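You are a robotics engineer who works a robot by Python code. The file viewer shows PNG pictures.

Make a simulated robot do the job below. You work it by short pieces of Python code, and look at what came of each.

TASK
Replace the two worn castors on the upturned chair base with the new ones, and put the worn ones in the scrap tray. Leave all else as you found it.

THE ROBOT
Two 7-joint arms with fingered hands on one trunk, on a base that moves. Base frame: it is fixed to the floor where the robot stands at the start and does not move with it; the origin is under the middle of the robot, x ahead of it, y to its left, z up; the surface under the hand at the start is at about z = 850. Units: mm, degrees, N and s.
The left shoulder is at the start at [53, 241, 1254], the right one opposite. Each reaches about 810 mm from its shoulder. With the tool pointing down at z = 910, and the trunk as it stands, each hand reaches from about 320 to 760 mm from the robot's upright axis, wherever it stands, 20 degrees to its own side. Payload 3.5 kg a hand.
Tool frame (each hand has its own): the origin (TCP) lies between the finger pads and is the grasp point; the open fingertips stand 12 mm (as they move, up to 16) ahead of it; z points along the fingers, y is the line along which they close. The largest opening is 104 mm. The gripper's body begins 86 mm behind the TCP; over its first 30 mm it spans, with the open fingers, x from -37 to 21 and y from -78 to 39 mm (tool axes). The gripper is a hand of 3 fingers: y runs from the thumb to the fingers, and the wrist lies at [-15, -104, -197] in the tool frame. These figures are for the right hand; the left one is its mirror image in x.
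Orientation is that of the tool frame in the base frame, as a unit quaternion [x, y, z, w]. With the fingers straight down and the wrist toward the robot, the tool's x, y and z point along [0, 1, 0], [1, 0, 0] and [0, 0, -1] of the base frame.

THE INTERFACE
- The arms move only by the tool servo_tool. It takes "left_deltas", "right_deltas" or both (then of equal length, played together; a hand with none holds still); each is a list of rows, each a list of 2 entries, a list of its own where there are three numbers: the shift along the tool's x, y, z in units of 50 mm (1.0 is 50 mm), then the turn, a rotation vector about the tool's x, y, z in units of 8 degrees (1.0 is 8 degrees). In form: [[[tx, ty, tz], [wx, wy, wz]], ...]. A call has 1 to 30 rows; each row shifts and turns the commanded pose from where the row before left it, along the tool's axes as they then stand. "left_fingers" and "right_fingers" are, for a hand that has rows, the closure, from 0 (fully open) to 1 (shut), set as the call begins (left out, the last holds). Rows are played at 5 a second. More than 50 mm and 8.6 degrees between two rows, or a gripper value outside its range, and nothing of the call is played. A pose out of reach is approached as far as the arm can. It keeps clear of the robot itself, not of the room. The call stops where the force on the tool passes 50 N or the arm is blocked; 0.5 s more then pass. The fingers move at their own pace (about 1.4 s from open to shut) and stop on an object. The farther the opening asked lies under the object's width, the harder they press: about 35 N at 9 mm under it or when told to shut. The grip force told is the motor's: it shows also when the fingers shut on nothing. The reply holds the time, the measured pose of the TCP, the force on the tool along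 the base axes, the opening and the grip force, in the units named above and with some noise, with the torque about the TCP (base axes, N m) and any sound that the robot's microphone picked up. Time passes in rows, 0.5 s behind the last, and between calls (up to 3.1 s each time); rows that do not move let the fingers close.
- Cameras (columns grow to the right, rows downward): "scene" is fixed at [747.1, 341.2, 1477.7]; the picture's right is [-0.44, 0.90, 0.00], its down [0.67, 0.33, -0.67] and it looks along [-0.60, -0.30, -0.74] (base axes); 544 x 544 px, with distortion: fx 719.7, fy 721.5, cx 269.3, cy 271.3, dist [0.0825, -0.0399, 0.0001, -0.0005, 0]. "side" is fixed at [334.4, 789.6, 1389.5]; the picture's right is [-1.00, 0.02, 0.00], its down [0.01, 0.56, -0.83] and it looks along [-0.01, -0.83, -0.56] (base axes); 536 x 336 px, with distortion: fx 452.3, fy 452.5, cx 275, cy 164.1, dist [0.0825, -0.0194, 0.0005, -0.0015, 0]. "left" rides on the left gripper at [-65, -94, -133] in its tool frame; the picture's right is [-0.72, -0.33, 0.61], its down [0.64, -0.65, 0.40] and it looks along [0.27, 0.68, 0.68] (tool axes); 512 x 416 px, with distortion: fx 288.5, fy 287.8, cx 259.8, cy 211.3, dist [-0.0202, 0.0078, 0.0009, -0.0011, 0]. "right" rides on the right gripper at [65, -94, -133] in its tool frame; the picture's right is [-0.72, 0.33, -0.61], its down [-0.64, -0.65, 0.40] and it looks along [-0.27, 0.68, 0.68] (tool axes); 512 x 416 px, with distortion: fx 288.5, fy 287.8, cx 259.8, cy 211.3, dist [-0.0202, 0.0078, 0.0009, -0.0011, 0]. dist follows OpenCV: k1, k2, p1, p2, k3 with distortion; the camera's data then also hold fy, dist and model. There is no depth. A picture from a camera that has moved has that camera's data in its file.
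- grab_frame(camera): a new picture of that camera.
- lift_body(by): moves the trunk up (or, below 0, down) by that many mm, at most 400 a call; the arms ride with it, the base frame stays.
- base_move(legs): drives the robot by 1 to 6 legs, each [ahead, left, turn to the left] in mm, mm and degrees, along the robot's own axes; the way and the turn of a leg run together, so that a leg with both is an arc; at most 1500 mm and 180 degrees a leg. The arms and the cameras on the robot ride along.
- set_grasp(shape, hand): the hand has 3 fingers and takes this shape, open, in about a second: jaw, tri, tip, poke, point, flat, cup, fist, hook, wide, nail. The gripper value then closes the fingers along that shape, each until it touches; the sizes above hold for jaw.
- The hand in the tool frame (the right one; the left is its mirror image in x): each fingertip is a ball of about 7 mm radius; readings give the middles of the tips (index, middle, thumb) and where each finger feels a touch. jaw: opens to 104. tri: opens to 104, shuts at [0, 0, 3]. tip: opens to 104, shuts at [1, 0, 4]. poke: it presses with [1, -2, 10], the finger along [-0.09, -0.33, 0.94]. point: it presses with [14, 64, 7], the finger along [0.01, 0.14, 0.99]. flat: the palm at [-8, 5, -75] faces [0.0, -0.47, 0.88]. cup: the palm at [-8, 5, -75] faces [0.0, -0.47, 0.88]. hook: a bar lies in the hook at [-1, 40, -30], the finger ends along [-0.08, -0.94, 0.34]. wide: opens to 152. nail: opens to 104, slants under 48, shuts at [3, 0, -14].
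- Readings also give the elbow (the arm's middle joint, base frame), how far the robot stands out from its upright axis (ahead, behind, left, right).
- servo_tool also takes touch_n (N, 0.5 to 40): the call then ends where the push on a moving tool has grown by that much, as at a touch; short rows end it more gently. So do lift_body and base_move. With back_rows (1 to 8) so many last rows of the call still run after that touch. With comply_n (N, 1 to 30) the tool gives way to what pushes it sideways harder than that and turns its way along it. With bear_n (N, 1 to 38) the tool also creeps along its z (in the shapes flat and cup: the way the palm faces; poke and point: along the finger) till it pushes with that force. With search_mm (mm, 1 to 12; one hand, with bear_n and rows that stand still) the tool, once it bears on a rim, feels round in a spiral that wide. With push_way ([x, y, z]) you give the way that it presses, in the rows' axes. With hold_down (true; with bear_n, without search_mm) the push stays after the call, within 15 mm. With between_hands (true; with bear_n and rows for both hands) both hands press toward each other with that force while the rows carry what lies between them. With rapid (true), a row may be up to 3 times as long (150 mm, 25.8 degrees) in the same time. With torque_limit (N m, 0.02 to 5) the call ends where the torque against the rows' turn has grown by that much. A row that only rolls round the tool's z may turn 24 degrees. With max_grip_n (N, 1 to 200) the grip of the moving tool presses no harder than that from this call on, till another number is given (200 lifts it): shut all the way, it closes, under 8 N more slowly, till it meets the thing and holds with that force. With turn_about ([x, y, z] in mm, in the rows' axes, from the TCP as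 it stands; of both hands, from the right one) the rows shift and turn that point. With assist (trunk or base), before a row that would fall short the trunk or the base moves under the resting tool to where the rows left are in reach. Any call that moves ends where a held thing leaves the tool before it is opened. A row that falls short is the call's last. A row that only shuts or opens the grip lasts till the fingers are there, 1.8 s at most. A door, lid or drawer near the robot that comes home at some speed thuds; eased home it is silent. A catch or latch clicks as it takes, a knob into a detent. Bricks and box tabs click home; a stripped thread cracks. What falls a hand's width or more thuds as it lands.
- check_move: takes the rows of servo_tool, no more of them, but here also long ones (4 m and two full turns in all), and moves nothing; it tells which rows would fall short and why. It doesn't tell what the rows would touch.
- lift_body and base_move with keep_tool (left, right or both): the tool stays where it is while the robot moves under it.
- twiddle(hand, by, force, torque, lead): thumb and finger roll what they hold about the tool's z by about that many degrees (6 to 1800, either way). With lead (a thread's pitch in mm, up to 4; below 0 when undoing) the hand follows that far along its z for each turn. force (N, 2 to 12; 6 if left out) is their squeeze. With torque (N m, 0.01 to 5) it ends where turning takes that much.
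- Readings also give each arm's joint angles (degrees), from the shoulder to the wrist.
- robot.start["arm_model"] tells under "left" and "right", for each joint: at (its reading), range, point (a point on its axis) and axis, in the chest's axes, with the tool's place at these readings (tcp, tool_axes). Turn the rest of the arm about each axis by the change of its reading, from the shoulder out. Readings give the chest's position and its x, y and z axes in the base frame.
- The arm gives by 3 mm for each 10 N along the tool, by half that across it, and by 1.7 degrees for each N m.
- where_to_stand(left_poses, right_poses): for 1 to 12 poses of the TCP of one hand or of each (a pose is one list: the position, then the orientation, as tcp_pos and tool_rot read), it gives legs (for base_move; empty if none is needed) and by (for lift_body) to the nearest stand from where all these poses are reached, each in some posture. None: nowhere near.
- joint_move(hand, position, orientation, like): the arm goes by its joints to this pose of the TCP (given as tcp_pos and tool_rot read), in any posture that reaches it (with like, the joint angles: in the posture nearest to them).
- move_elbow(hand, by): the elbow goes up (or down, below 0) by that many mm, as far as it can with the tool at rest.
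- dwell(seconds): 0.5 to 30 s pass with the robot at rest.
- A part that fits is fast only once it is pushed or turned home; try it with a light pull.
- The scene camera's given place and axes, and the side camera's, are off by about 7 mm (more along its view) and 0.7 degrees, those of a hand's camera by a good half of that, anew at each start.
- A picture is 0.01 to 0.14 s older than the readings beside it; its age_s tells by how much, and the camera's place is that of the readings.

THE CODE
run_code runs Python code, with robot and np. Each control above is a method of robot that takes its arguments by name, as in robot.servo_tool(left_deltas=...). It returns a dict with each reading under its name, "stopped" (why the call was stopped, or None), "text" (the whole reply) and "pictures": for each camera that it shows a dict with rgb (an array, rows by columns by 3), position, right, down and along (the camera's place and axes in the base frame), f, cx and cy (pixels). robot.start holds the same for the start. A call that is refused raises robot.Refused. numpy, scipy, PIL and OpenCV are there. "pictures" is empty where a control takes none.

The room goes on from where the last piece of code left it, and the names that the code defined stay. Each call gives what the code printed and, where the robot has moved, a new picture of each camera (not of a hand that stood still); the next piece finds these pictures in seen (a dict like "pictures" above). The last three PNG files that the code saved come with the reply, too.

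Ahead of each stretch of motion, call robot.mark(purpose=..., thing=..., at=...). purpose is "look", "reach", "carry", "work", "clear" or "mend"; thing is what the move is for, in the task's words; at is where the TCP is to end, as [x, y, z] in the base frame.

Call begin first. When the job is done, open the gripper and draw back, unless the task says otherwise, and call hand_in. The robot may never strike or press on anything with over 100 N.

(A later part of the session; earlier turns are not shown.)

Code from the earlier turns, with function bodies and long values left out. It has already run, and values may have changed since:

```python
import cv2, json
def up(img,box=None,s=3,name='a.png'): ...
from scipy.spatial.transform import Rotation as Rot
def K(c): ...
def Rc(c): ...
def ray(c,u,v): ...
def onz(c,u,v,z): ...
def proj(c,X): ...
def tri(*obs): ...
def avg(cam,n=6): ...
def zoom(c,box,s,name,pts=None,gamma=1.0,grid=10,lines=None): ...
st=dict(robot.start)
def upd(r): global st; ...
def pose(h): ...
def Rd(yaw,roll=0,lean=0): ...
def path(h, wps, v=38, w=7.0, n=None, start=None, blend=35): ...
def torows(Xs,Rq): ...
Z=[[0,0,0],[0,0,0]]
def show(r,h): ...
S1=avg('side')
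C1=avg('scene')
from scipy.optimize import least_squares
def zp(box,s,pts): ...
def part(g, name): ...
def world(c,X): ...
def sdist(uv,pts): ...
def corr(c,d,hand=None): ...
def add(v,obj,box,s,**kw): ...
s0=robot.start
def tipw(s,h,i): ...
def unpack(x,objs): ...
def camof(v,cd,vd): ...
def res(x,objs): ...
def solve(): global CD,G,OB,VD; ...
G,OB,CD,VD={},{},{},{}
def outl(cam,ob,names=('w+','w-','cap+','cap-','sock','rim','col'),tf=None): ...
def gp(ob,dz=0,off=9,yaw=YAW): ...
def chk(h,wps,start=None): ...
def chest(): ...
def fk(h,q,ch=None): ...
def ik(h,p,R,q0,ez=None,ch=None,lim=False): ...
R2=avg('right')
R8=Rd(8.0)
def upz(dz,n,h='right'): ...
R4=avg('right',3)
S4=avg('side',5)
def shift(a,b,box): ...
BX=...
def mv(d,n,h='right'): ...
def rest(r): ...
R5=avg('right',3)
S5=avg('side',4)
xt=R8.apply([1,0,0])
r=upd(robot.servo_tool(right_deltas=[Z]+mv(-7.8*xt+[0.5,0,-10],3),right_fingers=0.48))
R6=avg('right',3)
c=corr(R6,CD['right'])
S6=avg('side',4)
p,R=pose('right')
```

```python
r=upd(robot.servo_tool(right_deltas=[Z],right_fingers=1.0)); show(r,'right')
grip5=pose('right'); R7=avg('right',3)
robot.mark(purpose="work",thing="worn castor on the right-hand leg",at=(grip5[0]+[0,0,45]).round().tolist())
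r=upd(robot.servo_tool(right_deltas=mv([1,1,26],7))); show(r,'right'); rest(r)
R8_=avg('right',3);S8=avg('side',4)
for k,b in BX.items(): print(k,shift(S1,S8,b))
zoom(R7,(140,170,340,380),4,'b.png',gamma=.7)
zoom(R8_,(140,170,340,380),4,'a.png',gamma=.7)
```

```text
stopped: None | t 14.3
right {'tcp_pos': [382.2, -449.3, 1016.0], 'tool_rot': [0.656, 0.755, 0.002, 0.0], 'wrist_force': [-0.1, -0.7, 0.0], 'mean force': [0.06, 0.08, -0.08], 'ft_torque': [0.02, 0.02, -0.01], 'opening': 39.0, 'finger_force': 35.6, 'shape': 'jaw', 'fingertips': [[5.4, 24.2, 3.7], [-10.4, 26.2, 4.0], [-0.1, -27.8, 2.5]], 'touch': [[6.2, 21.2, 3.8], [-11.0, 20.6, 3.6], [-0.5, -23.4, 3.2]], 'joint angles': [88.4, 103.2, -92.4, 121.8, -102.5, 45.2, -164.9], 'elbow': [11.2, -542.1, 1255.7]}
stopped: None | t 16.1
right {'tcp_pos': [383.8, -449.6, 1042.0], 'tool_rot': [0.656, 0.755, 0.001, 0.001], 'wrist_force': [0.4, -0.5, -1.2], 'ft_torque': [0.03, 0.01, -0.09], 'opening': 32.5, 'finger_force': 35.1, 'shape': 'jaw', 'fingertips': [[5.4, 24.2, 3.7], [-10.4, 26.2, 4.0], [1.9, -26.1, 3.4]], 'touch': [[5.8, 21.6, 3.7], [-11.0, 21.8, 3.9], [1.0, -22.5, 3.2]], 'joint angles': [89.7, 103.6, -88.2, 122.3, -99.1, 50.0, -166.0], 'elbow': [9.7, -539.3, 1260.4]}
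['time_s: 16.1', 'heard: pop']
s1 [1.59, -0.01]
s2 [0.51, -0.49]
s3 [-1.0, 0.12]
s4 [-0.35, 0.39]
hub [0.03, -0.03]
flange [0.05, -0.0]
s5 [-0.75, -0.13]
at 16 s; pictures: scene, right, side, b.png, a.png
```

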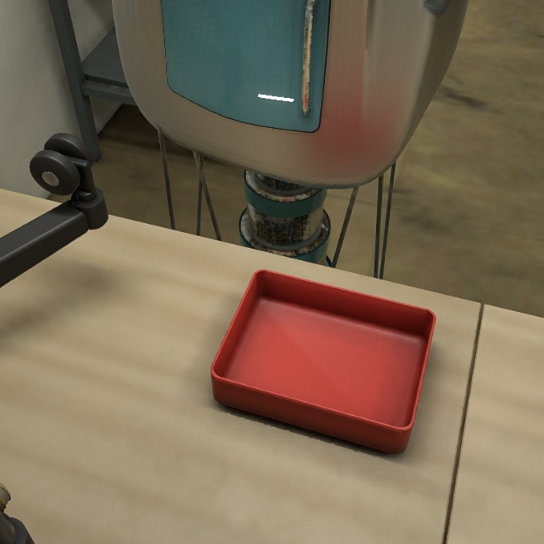

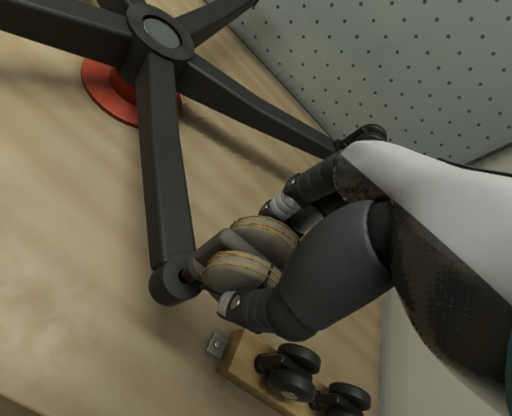

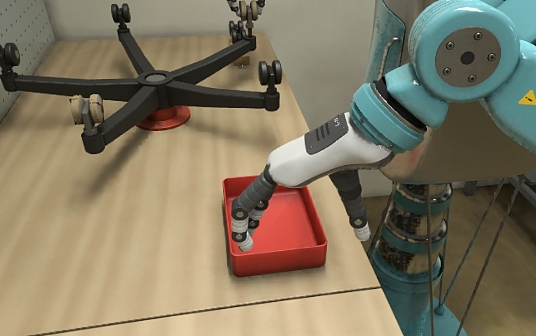

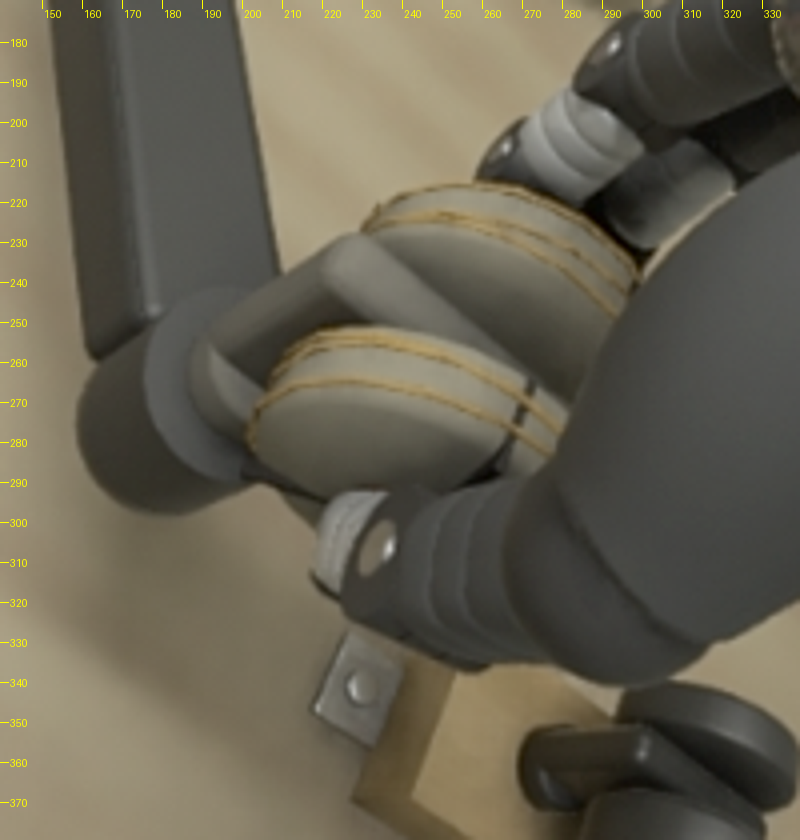

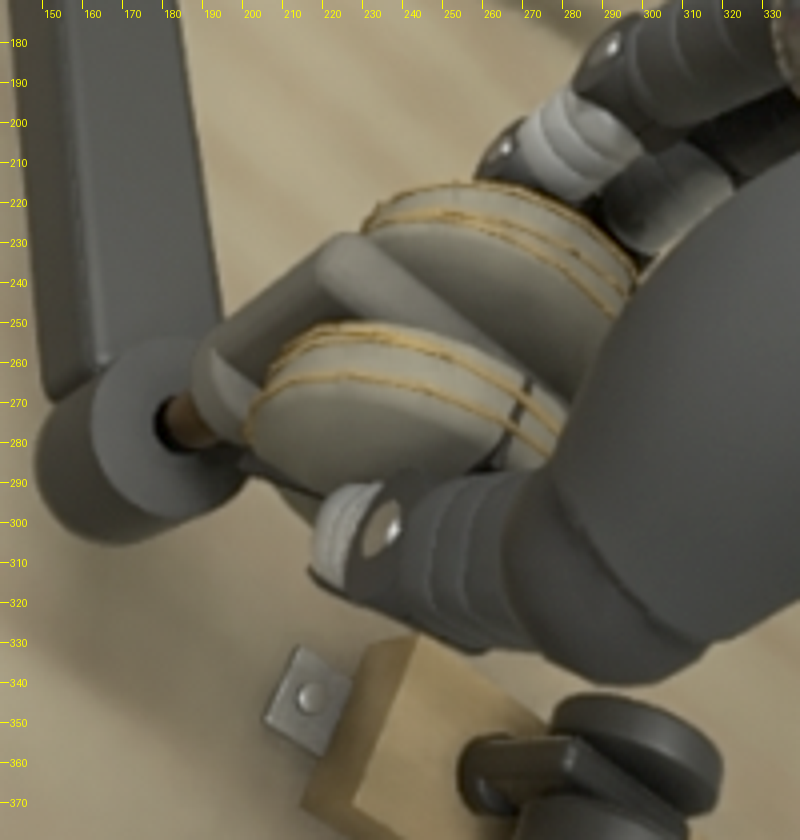

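```python
cS=camof('S',CD,VD);cC=camof('C',CD,VD)
zoom(C1,(200,260,450,460),4,'a.png',grid=20)
for a,b in [((224,179.5),(213.5,372)),((231.5,253.5),(410,429)),((326,244),(434.5,313.5))]: print(tri((cS,*a),(cC,*b)))
print([onz(cC,*p,893) for p in((259,270),(436,310),(412,431),(210,375))])
print('bottom',tri((cS,235,275),(cC,403,451)))
Rt=Rd(35,roll=25); print(Rt.as_matrix())
TC=np.array([331,201,0]);tu=np.array([.99,.14,0]);tv=np.array([-.14,.99,0])
pt=TC+8*tu+22*tv+[0,0,912]
rows=path('right',[((384,-449,1090),R8),((415,-330,1120),None),((420,-20,1115),None),(pt+[5,-15,90],Rt),(pt,Rt)],v=42)
print(len(rows),robot.check_move(right_deltas=rows)['text'])
for ez in(1250,1200,1150): print(ik('right',pt-[0,0,30],Rt,np.array(s0['right_joint angles']),ez))
```

```text
(array([416.5, 117.8, 895.3]), [0.3, 0.3])
(array([391.5, 309.2, 898.7]), [2.0, 2.0])
(array([248.8, 288.5, 895.5]), [2.2, 2.2])
[array([275.3,  96.7, 893. ]), array([243.9, 289.4, 893. ]), array([391.2, 312.3, 893. ]), array([420. , 115.8, 893. ])]
bottom (array([388.5, 308.1, 851.5]), [1.9, 1.9])
[[-0.5  0.8 -0.2]
 [ 0.7  0.6  0.3]
 [ 0.4  0.  -0.9]]
22 every row is in reach
right fingertips at the last pose, as now bent (base frame): [[355.0, 246.0, 914.0], [364.0, 234.0, 907.0], [315.0, 212.0, 912.0]]
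(array([  98.7,  -20.6, -134.3,   88. , -156.5,   27.8,  -39.6]), np.float64(0.0004003072304723886), array([ 328.4, -114.5, 1249.9]))
(array([  87.7,  -12.2, -122.4,   88. , -149. ,   34.6,  -64.7]), np.float64(0.00020135200262866532), array([ 337.7, -152.5, 1200. ]))
(array([  76.8,   -6.9, -110.8,   88. , -147.4,   41.4,  -82.5]), np.float64(0.00013817156832793832), array([ 330.5, -177.4, 1150. ]))
at 16 s; pictures: scene, side, a.png
```

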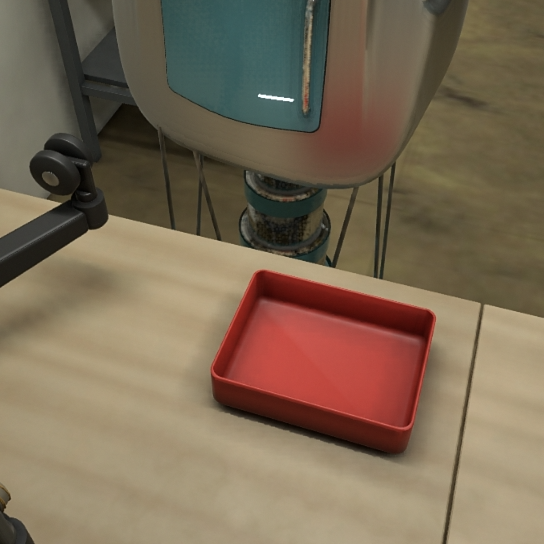

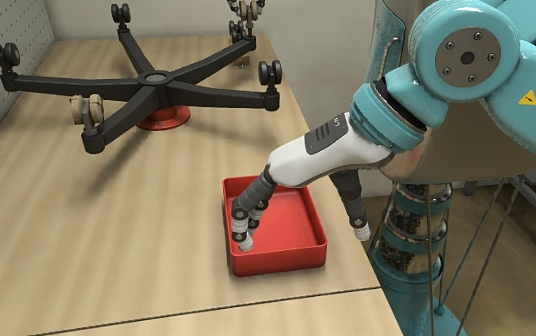

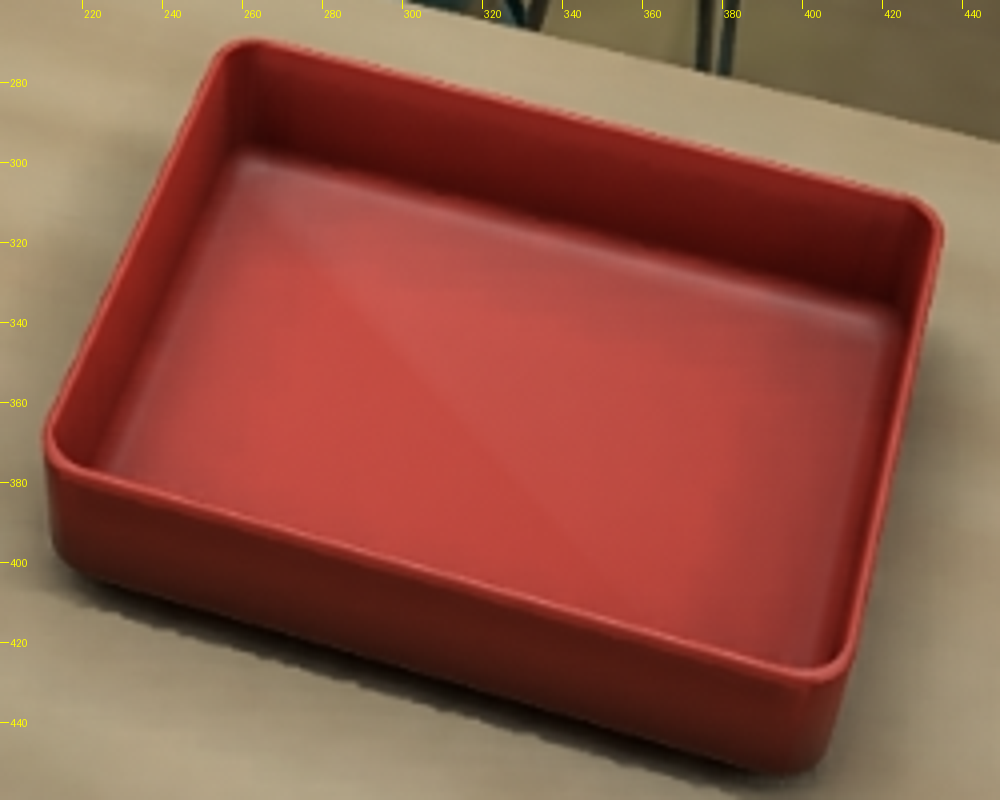

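```python
TC=np.array([332,203,0])
pt=TC+8*tu+20*tv+[0,0,930]
rows=path('right',[((384,-449,1095),R8),((415,-330,1125),None),((420,-20,1120),None),(pt+[5,-15,80],Rt),(pt,Rt)],v=42)
robot.mark(purpose="carry",thing="worn castor to the scrap tray",at=(pt-[0,0,50]).round().tolist())
r=upd(robot.servo_tool(right_deltas=rows)); show(r,'right'); rest(r)
R9=avg('right',3);C9=avg('scene',4);S9=avg('side',4)
zoom(R9,(140,170,340,380),4,'a.png',gamma=.7)
uv=proj(cC,pose('right')[0])[0].astype(int); zoom(C9,(uv[0]-60,uv[1]-60,uv[0]+80,uv[1]+80),7,'b.png',gamma=.7)
zoom(S9,(200,0,300,70),10,'c.png',gamma=.6)
```

```text
stopped: None | t 21.0
right {'tcp_pos': [339.8, 226.5, 934.8], 'tool_rot': [0.451, 0.865, 0.104, -0.195], 'wrist_force': [0.0, 0.7, -0.7], 'ft_torque': [-0.03, -0.02, 0.01], 'opening': 32.4, 'finger_force': 35.2, 'shape': 'jaw', 'fingertips': [[5.4, 24.2, 3.7], [-10.4, 26.2, 4.0], [1.9, -26.1, 3.4]], 'touch': [[6.1, 21.7, 3.6], [-10.6, 21.7, 4.1], [0.7, -21.6, 3.2]], 'joint angles': [69.5, -3.6, -94.0, 93.1, -143.9, 53.8, -98.9], 'elbow': [320.7, -194.4, 1122.3]}
['time_s: 21.0']
at 21 s; pictures: scene, right, side, a.png, b.png, c.png
```

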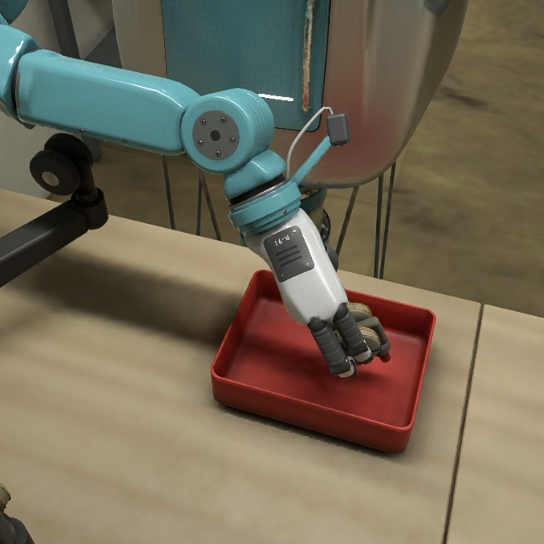

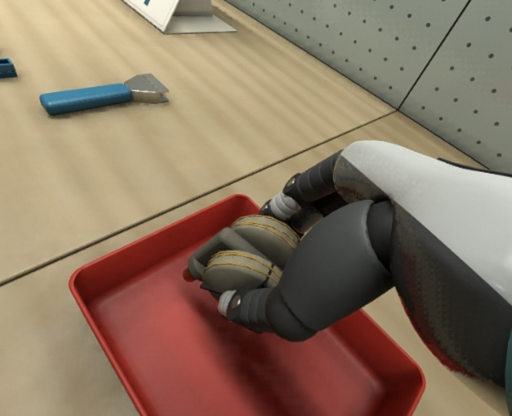

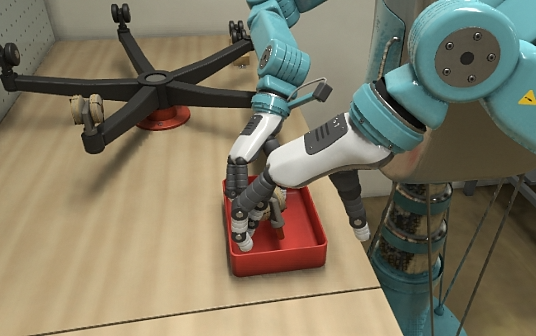

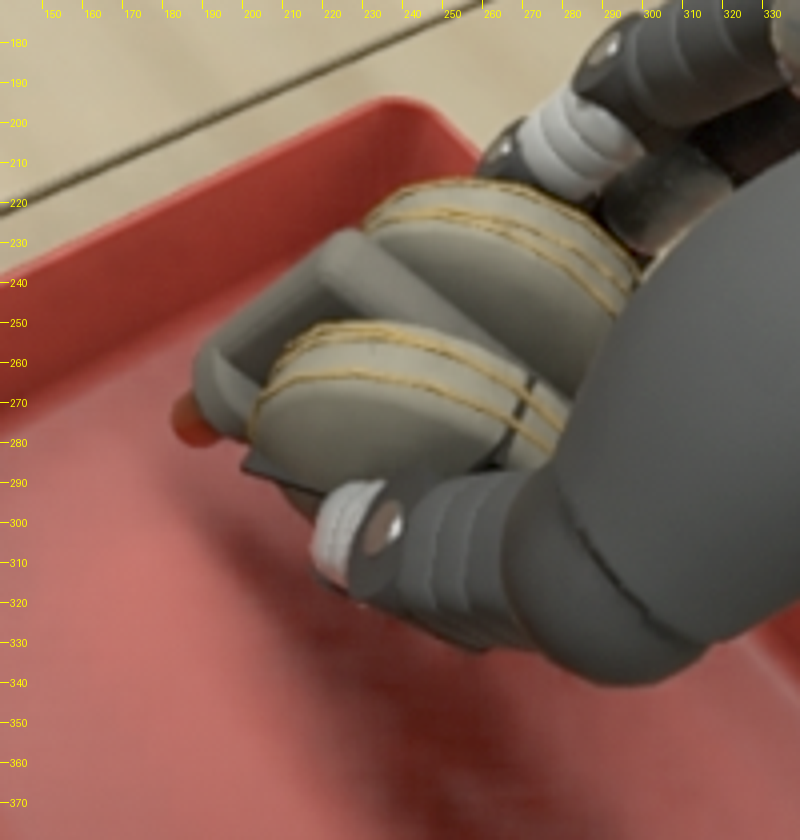

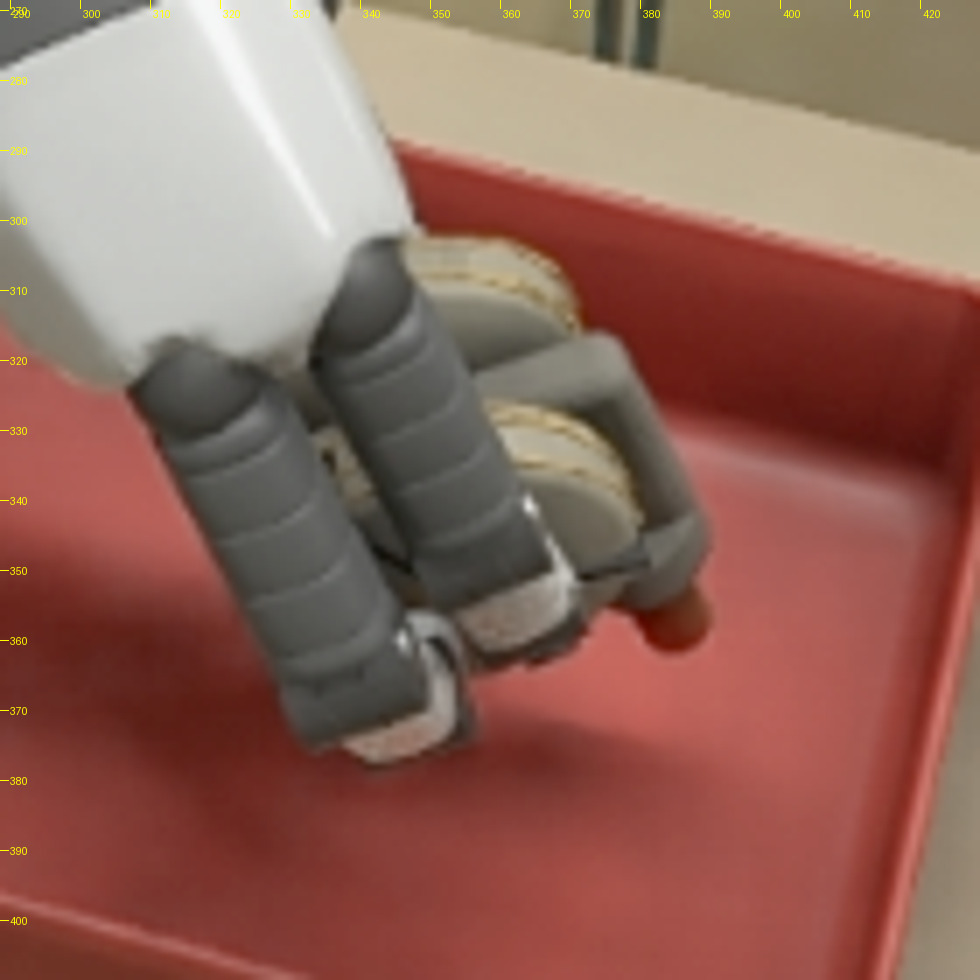

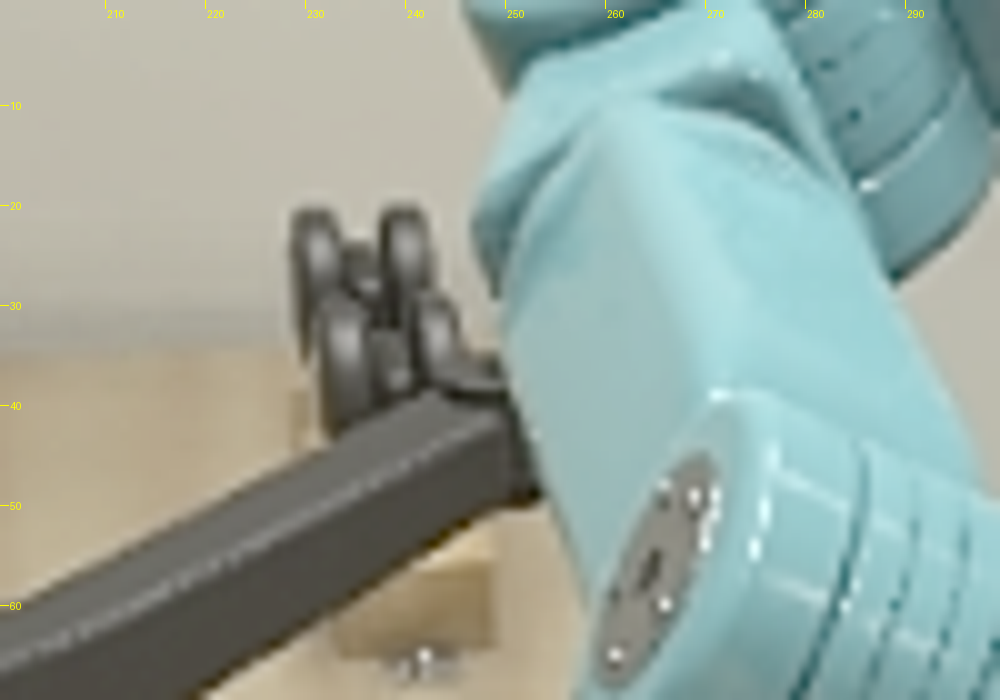

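```python
st9=dict(st)
X,e=tri((cC,385.3,357.6),(corr(R9,CD['right']),188.7,275)); p,R=pose('right'); print('tip',X,e,R.inv().apply(X-p))
print('tip2',tri((cC,385.3,357.6),(cS,281,237)))
robot.mark(purpose="carry",thing="worn castor to the scrap tray",at=[338,224,881])
r=upd(robot.move_elbow(hand='right',by=90)); show(r,'right')
print(robot.check_move(right_deltas=mv([0,0,-52],4))['text'])
```

```text
tip [316.7 261.3 881.9] [0.3, 0.3] [14.9  0.7 65.8]
tip2 (array([316.6, 260.3, 884.3]), [1.9, 1.9])
stopped: None | t 22.2
right {'tcp_pos': [339.8, 226.0, 934.6], 'tool_rot': [0.451, 0.865, 0.104, -0.195], 'wrist_force': [0.1, 0.6, -1.8], 'ft_torque': [0.01, -0.02, 0.01], 'opening': 31.7, 'finger_force': 35.6, 'shape': 'jaw', 'fingertips': [[5.4, 24.2, 3.7], [-10.4, 26.2, 4.0], [-0.9, -27.1, 3.5]], 'touch': [[5.9, 22.0, 3.9], [-11.3, 22.1, 3.8], [-1.3, -22.8, 3.0]], 'joint angles': [89.5, -8.5, -113.6, 92.9, -141.0, 39.7, -74.6], 'elbow': [346.4, -171.5, 1212.2]}
every row is in reach
right fingertips at the last pose, as now bent (base frame): [[356.0, 246.0, 880.0], [365.0, 234.0, 873.0], [317.0, 211.0, 878.0]]
at 22 s; pictures: scene, side
```

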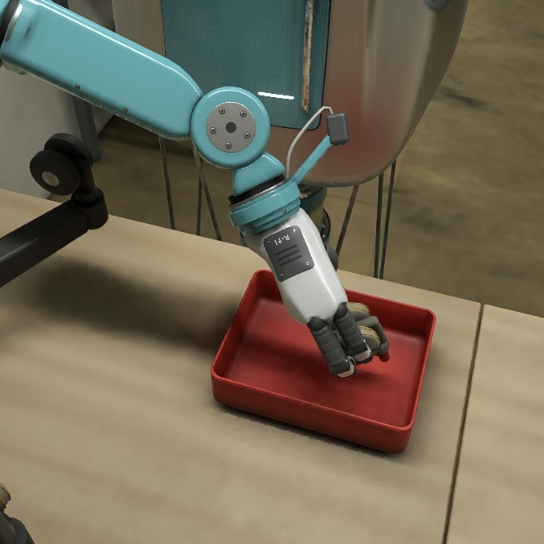

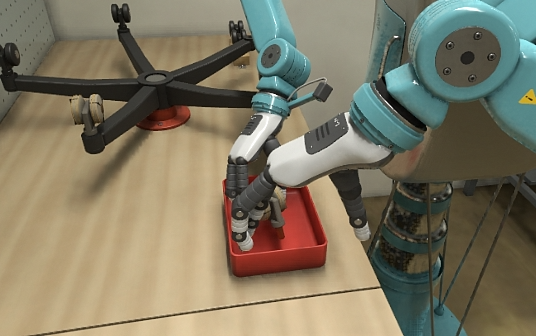

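```python
r=upd(robot.servo_tool(right_deltas=mv([0,-3,-53],9),touch_n=6)); show(r,'right'); rest(r)
C10=avg('scene',3)
uv=proj(cC,pose('right')[0])[0].astype(int); zoom(C10,(uv[0]-80,uv[1]-70,uv[0]+100,uv[1]+90),5,'b.png',gamma=.7)
```

```text
stopped: stopped in row 9 (right hand): the force on the tool changed by as much as was asked; the commanded pose now lies on the row's line, as far along as the tool got | t 24.8
right {'tcp_pos': [340.3, 223.1, 892.1], 'tool_rot': [0.452, 0.864, 0.103, -0.195], 'wrist_force': [0.8, -1.0, 0.0], 'ft_torque': [0.02, -0.03, 0.0], 'opening': 31.7, 'finger_force': 35.0, 'shape': 'jaw', 'fingertips': [[5.4, 24.2, 3.7], [-10.4, 26.2, 4.0], [1.7, -26.6, 3.3]], 'touch': [[5.8, 22.1, 4.4], [-10.8, 22.1, 4.3], [0.8, -21.9, 2.3]], 'joint angles': [75.0, -5.5, -107.2, 88.5, -146.5, 42.9, -86.7], 'elbow': [329.2, -185.1, 1142.9]}
['time_s: 24.8', "stopped in row 9 (right hand): the force on the tool changed by as much as was asked; the commanded pose now lies on the row's line, as far along as the tool got"]
at 25 s; pictures: scene, right, side, b.png
```

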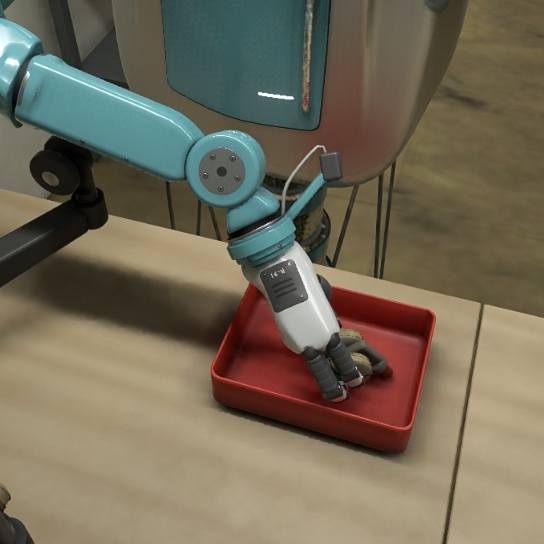

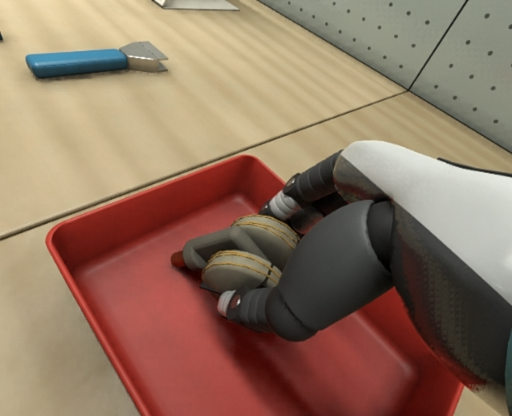

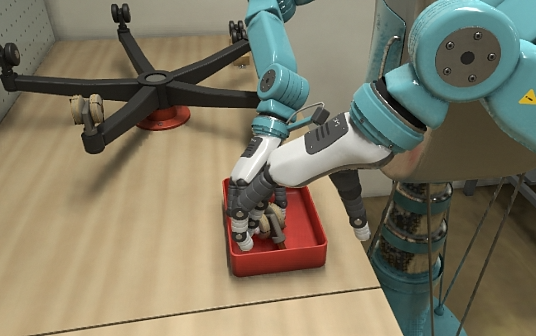

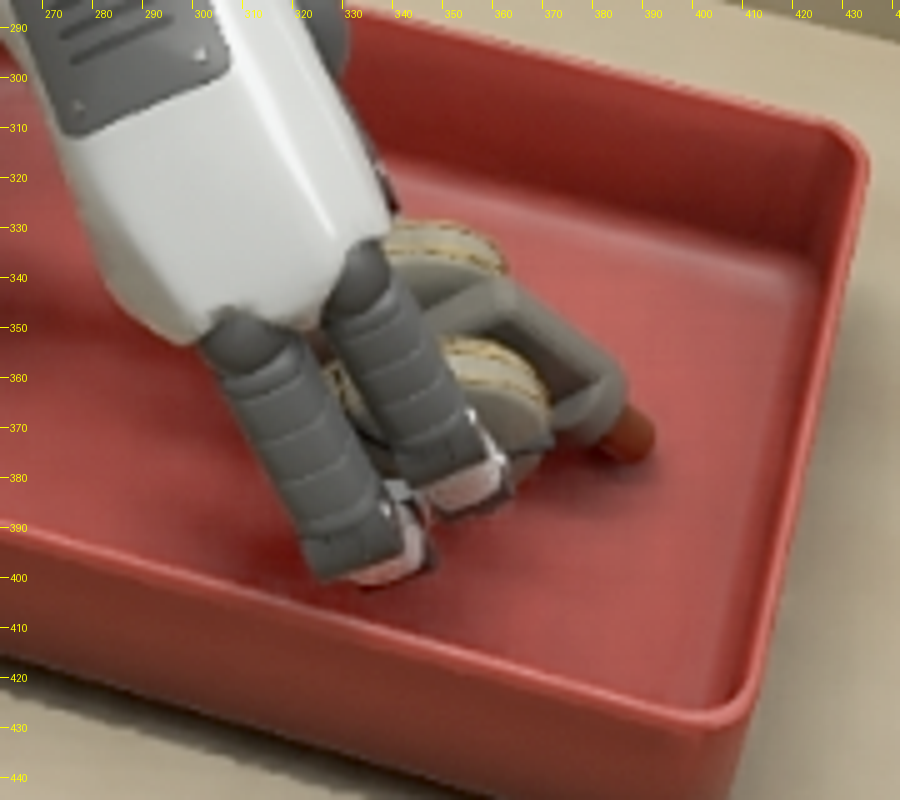

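```python
def turned(ob,a):
    h=OB['hub'][:3]*[1,1,0]; p=Rot.from_euler('z',a,degrees=True).apply(np.array(ob[:3])-h)+h; return np.r_[p,ob[3]+a]
s1n=turned(OB['s1'],0.65); R1y=Rd(8.7)
tgt=gp(s1n,2,off=0,yaw=8.7); print(tgt)
p,R=pose('right')
rows=[Z]+path('right',[(p+[0,-15,85],None),((540,110,1085),R1y),(tgt+[-10,3,65],R1y),(tgt+[0,0,42],R1y)],v=42)
t=robot.check_move(right_deltas=rows+mv([0,0,0],1)+[[[0,0,42/50],[0,0,0]]])['text']; print(len(rows),t)
if t.startswith('every'):
    robot.mark(purpose="clear",thing="worn castor in the scrap tray",at=(p+[0,-15,85]).round().tolist())
    r=upd(robot.servo_tool(right_deltas=[Z],right_fingers=0.38)); show(r,'right')
    robot.mark(purpose="reach",thing="second worn castor",at=tgt.round().tolist())
    r=upd(robot.servo_tool(right_deltas=rows[1:])); show(r,'right'); rest(r)
    R11=avg('right',4);S11=avg('side',4);C11=avg('scene',3)
    zoom(R11,(130,190,330,380),5,'a.png',gamma=.7,lines=outl(corr(R11,CD['right']),s1n))
    for k,b in BX.items(): print(k,shift(S1,S11,b),shift(S8,S11,b))
```

```text
[ 650.2   64.8 1016. ]
14 every row is in reach
right fingertips at the last pose, as now bent (base frame): [[673.0, 76.0, 1013.0], [677.0, 59.0, 1013.0], [623.0, 63.0, 1014.0]]
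stopped: None | t 26.2
right {'tcp_pos': [339.8, 223.4, 892.1], 'tool_rot': [0.451, 0.865, 0.104, -0.195], 'wrist_force': [0.2, -0.7, -0.5], 'mean force': [-0.07, -0.22, 0.43], 'ft_torque': [0.02, -0.01, -0.01], 'opening': 65.1, 'finger_force': 0.0, 'shape': 'jaw', 'fingertips': [[6.8, 38.7, 4.0], [-10.0, 39.5, 3.8], [-0.2, -40.5, 3.3]], 'joint angles': [74.9, -5.5, -107.2, 88.5, -146.6, 42.9, -86.6], 'elbow': [327.9, -185.0, 1146.0]}
stopped: None | t 29.3
right {'tcp_pos': [649.1, 65.1, 1059.3], 'tool_rot': [0.649, 0.761, -0.002, 0.0], 'wrist_force': [-0.7, 0.4, -0.9], 'ft_torque': [-0.02, 0.03, 0.01], 'opening': 65.0, 'finger_force': 0.0, 'shape': 'jaw', 'fingertips': [[6.8, 38.7, 4.0], [-9.4, 39.8, 3.8], [0.7, -40.2, 3.0]], 'joint angles': [95.3, -11.2, -89.6, 37.1, -115.6, 62.7, -134.6], 'elbow': [345.1, -153.5, 1255.4]}
['time_s: 29.3']
s1 [1.65, 0.05] [0.08, 0.04]
s2 [0.51, -0.45] [-0.01, 0.02]
s3 [-0.73, 0.55] [0.29, 0.44]
s4 [-0.37, 0.37] [-0.01, -0.01]
hub [0.01, -0.06] [-0.02, -0.03]
flange [-0.1, 0.04] [-0.15, 0.06]
s5 [-0.71, -0.28] [0.02, -0.18]
at 29 s; pictures: scene, right, side, a.png
```

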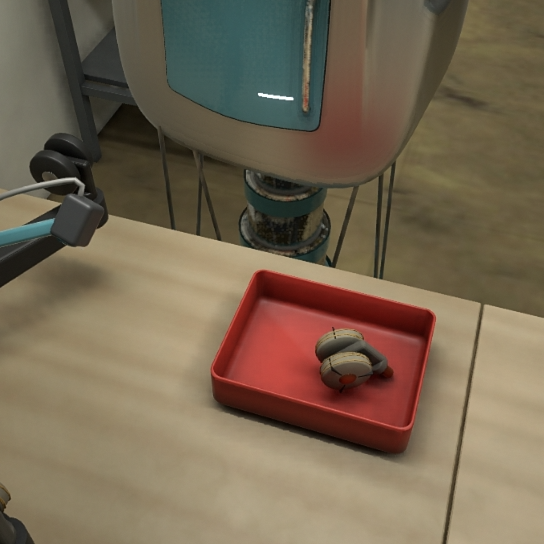

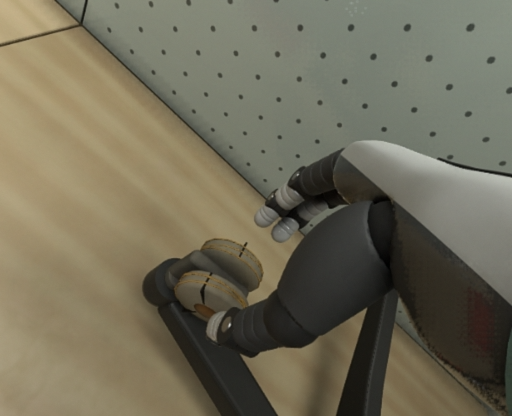

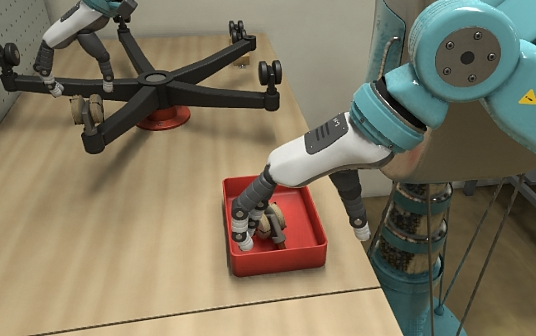

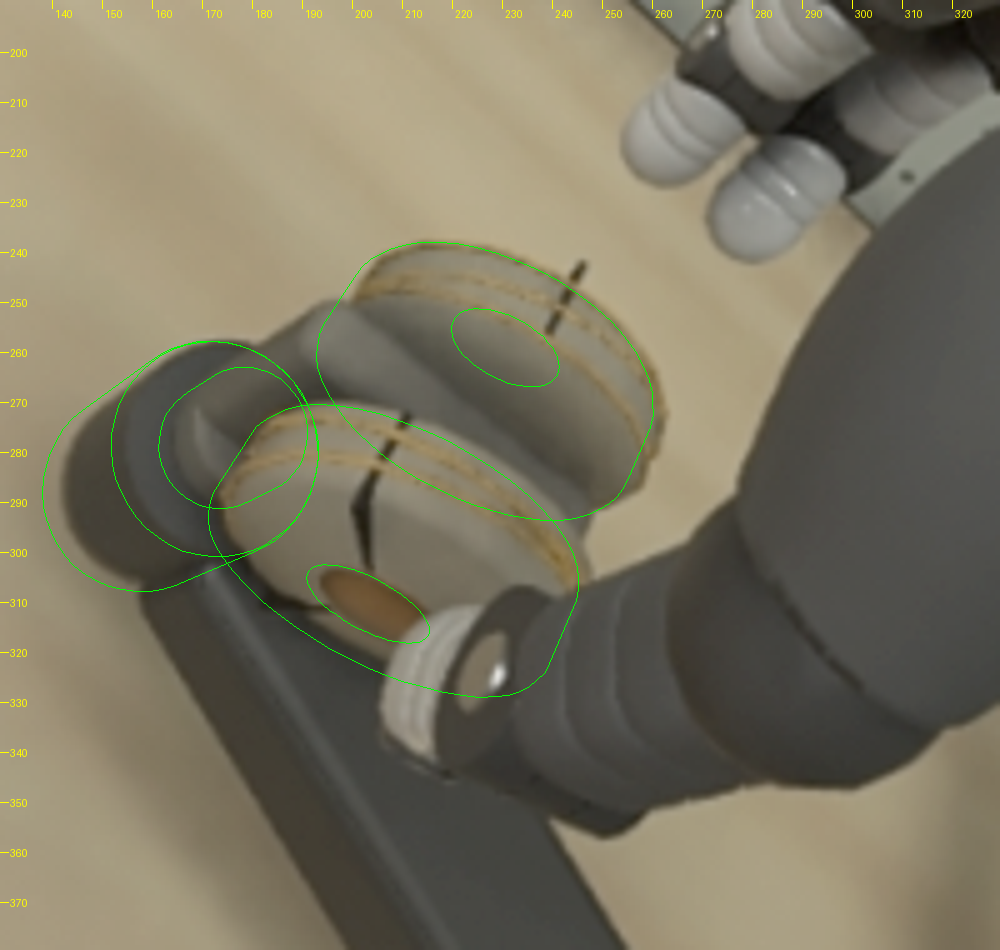

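```python
def fit1(c,ob,box,s,free=(0,1,3),zsig=None,**kw):
    it=[(k.replace('P','+').replace('M','-'),zp(box,s,p)) for k,p in kw.items()]
    def f(x):
        o=np.array(ob,float); o[list(free)]+=x
        return np.concatenate([sdist(proj(c,world(o,part(G,k))),p) for k,p in it]+[x*.05])
    s_=least_squares(f,np.zeros(len(free)),loss='soft_l1'); o=np.array(ob,float); o[list(free)]+=s_.x
    print('fit',o,'rms',round(float(np.sqrt(np.mean(s_.fun**2))),2)); return o
pk=dict(wP=[(353,298),(380,258),(430,240),(500,250),(580,287),(640,345),(668,410),(655,465),(635,495)],wM=[(220,490),(245,440),(270,412),(325,403),(400,415),(490,465),(560,525),(592,585)],
 capM=[(320,580),(345,570),(400,590),(430,615),(380,630)],rim=[(128,440),(145,385),(185,350),(225,340),(140,500),(190,548)],sock=[(62,480),(80,420),(75,535),(110,575),(145,587)],col=[(176,445),(190,485),(215,502)])
c=corr(R11,CD['right'])
s1b=fit1(c,s1n,(130,190),5,**pk); fit1(c,s1n,(130,190),5,free=(0,1,2,3),**pk)
zoom(R11,(130,190,330,380),5,'a.png',gamma=.7,lines=outl(c,s1b))
print(gp(s1b,2,off=0,yaw=s1b[3]),pose('right')[0], R11['position']-pose('right')[1].apply([65,-94,-133]))
for pic,stt in((R2,None),): pass
c7=corr(R7,CD['right'])
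pk7=dict(wP=[(362,228),(385,200),(440,183),(500,184),(570,208),(630,255)],wM=[(245,430),(270,370),(300,335),(360,324),(440,336),(520,372)],rim=[(144,380),(160,325),(210,289),(165,440),(220,477)],sock=[(77,425),(95,370),(95,475),(130,507),(180,514)],col=[(190,385),(205,425)])
o=fit1(c7,OB['s5'],(140,170),4,**pk7); fit1(c7,OB['s5'],(140,170),4,free=(0,1,2,3),**pk7)
print('axle in tool at last grip',grip5[1].inv().apply(world(o,[0,-G['tr'],G['hh']])-grip5[0]),R7['position']-grip5[1].apply([65,-94,-133])-grip5[0])
```

```text
fit [649.1  83.3 975.6   6.8] rms 0.82
fit [648.6  83.5 976.6   6.6] rms 0.78
[ 651.4   63.4 1016. ] [ 649.1   65.1 1059.3] [ 650.9   65.4 1058. ]
fit [ 379.8 -429.8  975.7    7.3] rms 0.86
fit [ 380.1 -429.9  975.3    7.5] rms 0.85
axle in tool at last grip [-0.4  0.1  2.8] [ 1.  -0.1 -0.9]
at 29 s; pictures: a.png
```

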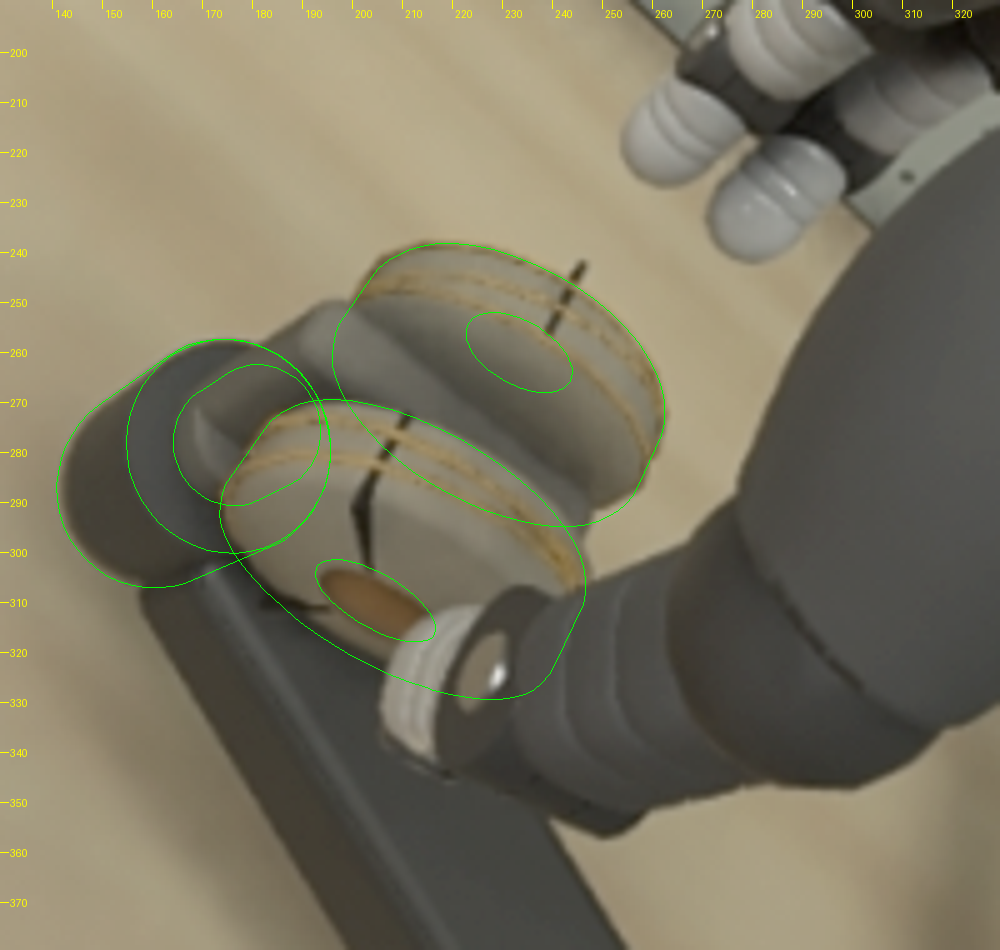

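```python
R1y=Rd(7.5)
tgt=np.array([651.0,63.6,1016.0])
r=upd(robot.servo_tool(right_deltas=path('right',[(tgt,R1y)],v=18),right_fingers=0.45)); show(r,'right')
r=upd(robot.servo_tool(right_deltas=[Z],right_fingers=1.0)); show(r,'right')
grip1=pose('right'); R12=avg('right',3)
zoom(R12,(140,170,340,380),4,'b.png',gamma=.7)
d=shift(R7,R12,(200,225,262,285)); print('shift vs first grip',d)
if d and np.abs(d).max()<3.5 and not r['stopped']:
    robot.mark(purpose="work",thing="second worn castor",at=(grip1[0]+[0,0,30]).round().tolist())
    r=upd(robot.servo_tool(right_deltas=mv([-.2,-1,30],8))); show(r,'right'); rest(r)
    R13=avg('right',3);S13=avg('side',4)
    for k,b in BX.items(): print(k,shift(S1,S13,b))
    zoom(R13,(140,170,340,380),4,'a.png',gamma=.7)
```

```text
stopped: None | t 30.4
right {'tcp_pos': [652.5, 65.3, 1014.6], 'tool_rot': [0.66, 0.751, 0.001, 0.002], 'wrist_force': [0.2, 0.1, 0.9], 'ft_torque': [0.05, 0.05, -0.03], 'opening': 56.0, 'finger_force': 0.0, 'shape': 'jaw', 'fingertips': [[5.6, 35.2, 4.3], [-10.8, 36.1, 3.7], [-0.1, -37.3, 3.4]], 'joint angles': [91.1, -12.6, -92.1, 34.3, -118.2, 58.7, -131.7], 'elbow': [337.6, -146.1, 1235.1]}
stopped: None | t 31.9
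right {'tcp_pos': [652.1, 65.0, 1014.2], 'tool_rot': [0.661, 0.75, 0.002, 0.002], 'wrist_force': [-0.1, -1.2, 0.6], 'mean force': [-0.12, -0.19, 0.23], 'ft_torque': [0.0, 0.0, -0.02], 'opening': 34.7, 'finger_force': 34.5, 'shape': 'jaw', 'fingertips': [[6.2, 24.8, 4.2], [-11.4, 26.1, 3.4], [-0.4, -28.5, 2.2]], 'touch': [[6.2, 20.8, 4.4], [-11.2, 21.3, 2.8], [0.3, -22.1, 2.8]], 'joint angles': [91.1, -12.4, -92.2, 34.8, -118.3, 58.8, -131.4], 'elbow': [337.5, -147.8, 1233.0]}
shift vs first grip [-1.22, 1.22]
stopped: None | t 34.0
right {'tcp_pos': [651.6, 64.0, 1047.5], 'tool_rot': [0.66, 0.751, 0.001, 0.002], 'wrist_force': [-0.1, 0.3, -1.9], 'ft_torque': [0.03, 0.01, 0.0], 'opening': 32.2, 'finger_force': 35.2, 'shape': 'jaw', 'fingertips': [[7.1, 25.3, 4.1], [-10.2, 26.2, 3.9], [-0.4, -27.5, 2.4]], 'touch': [[6.9, 21.0, 4.2], [-11.3, 21.3, 3.7], [-0.2, -22.8, 3.3]], 'joint angles': [94.4, -11.3, -91.0, 37.1, -116.7, 61.9, -131.7], 'elbow': [341.8, -153.1, 1246.8]}
['time_s: 34.0', 'heard: pop']
s1 [0.76, 0.18]
s2 [0.16, -0.14]
s3 [1.67, 2.0]
s4 [-0.33, 0.3]
hub [-0.02, 0.02]
flange [-0.11, 0.04]
s5 [-0.38, -0.14]
at 34 s; pictures: scene, right, side, b.png, a.png
```

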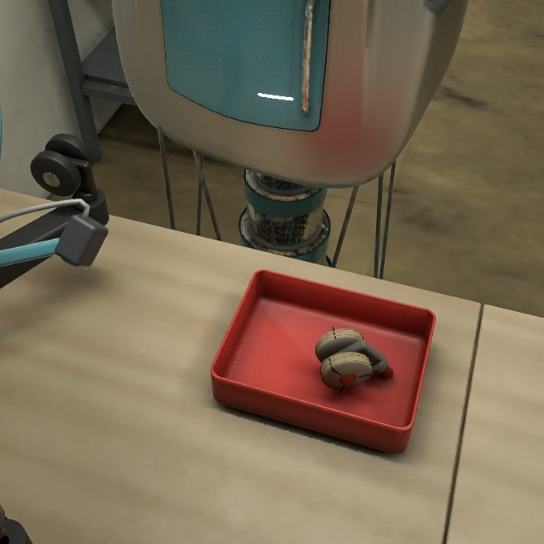

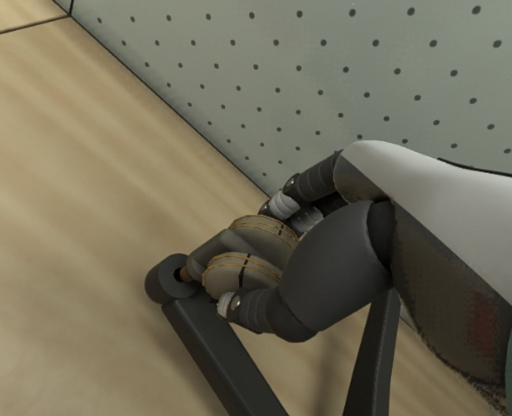

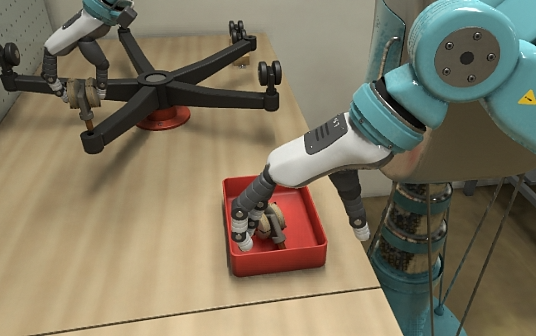

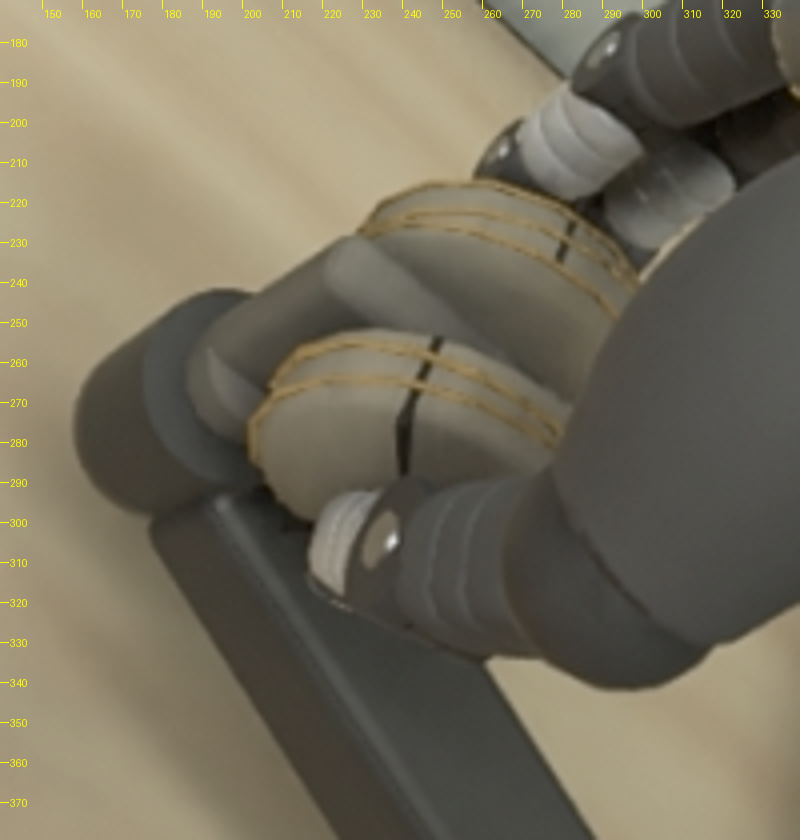

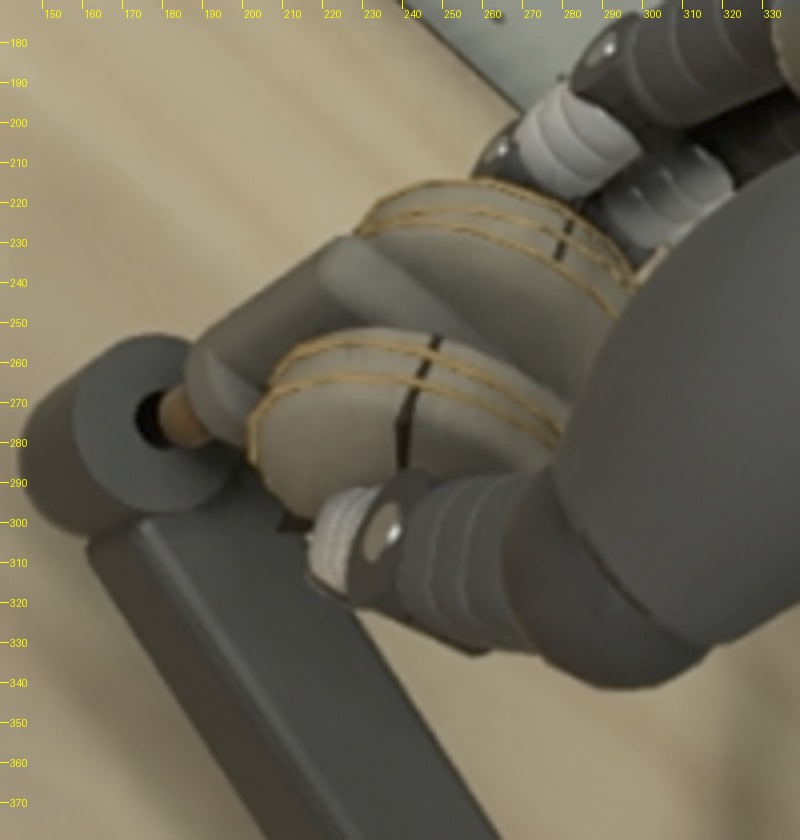

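```python
C13=avg('scene',4)
zoom(C13,(300,310,410,410),9,'a.png',gamma=.7)
zoom(S13,(245,190,300,260),14,'b.png',gamma=.7)
zoom(S13,(50,60,125,160),10,'c.png',gamma=.6)
```

```text
at 34 s; pictures: a.png, b.png, c.png
```

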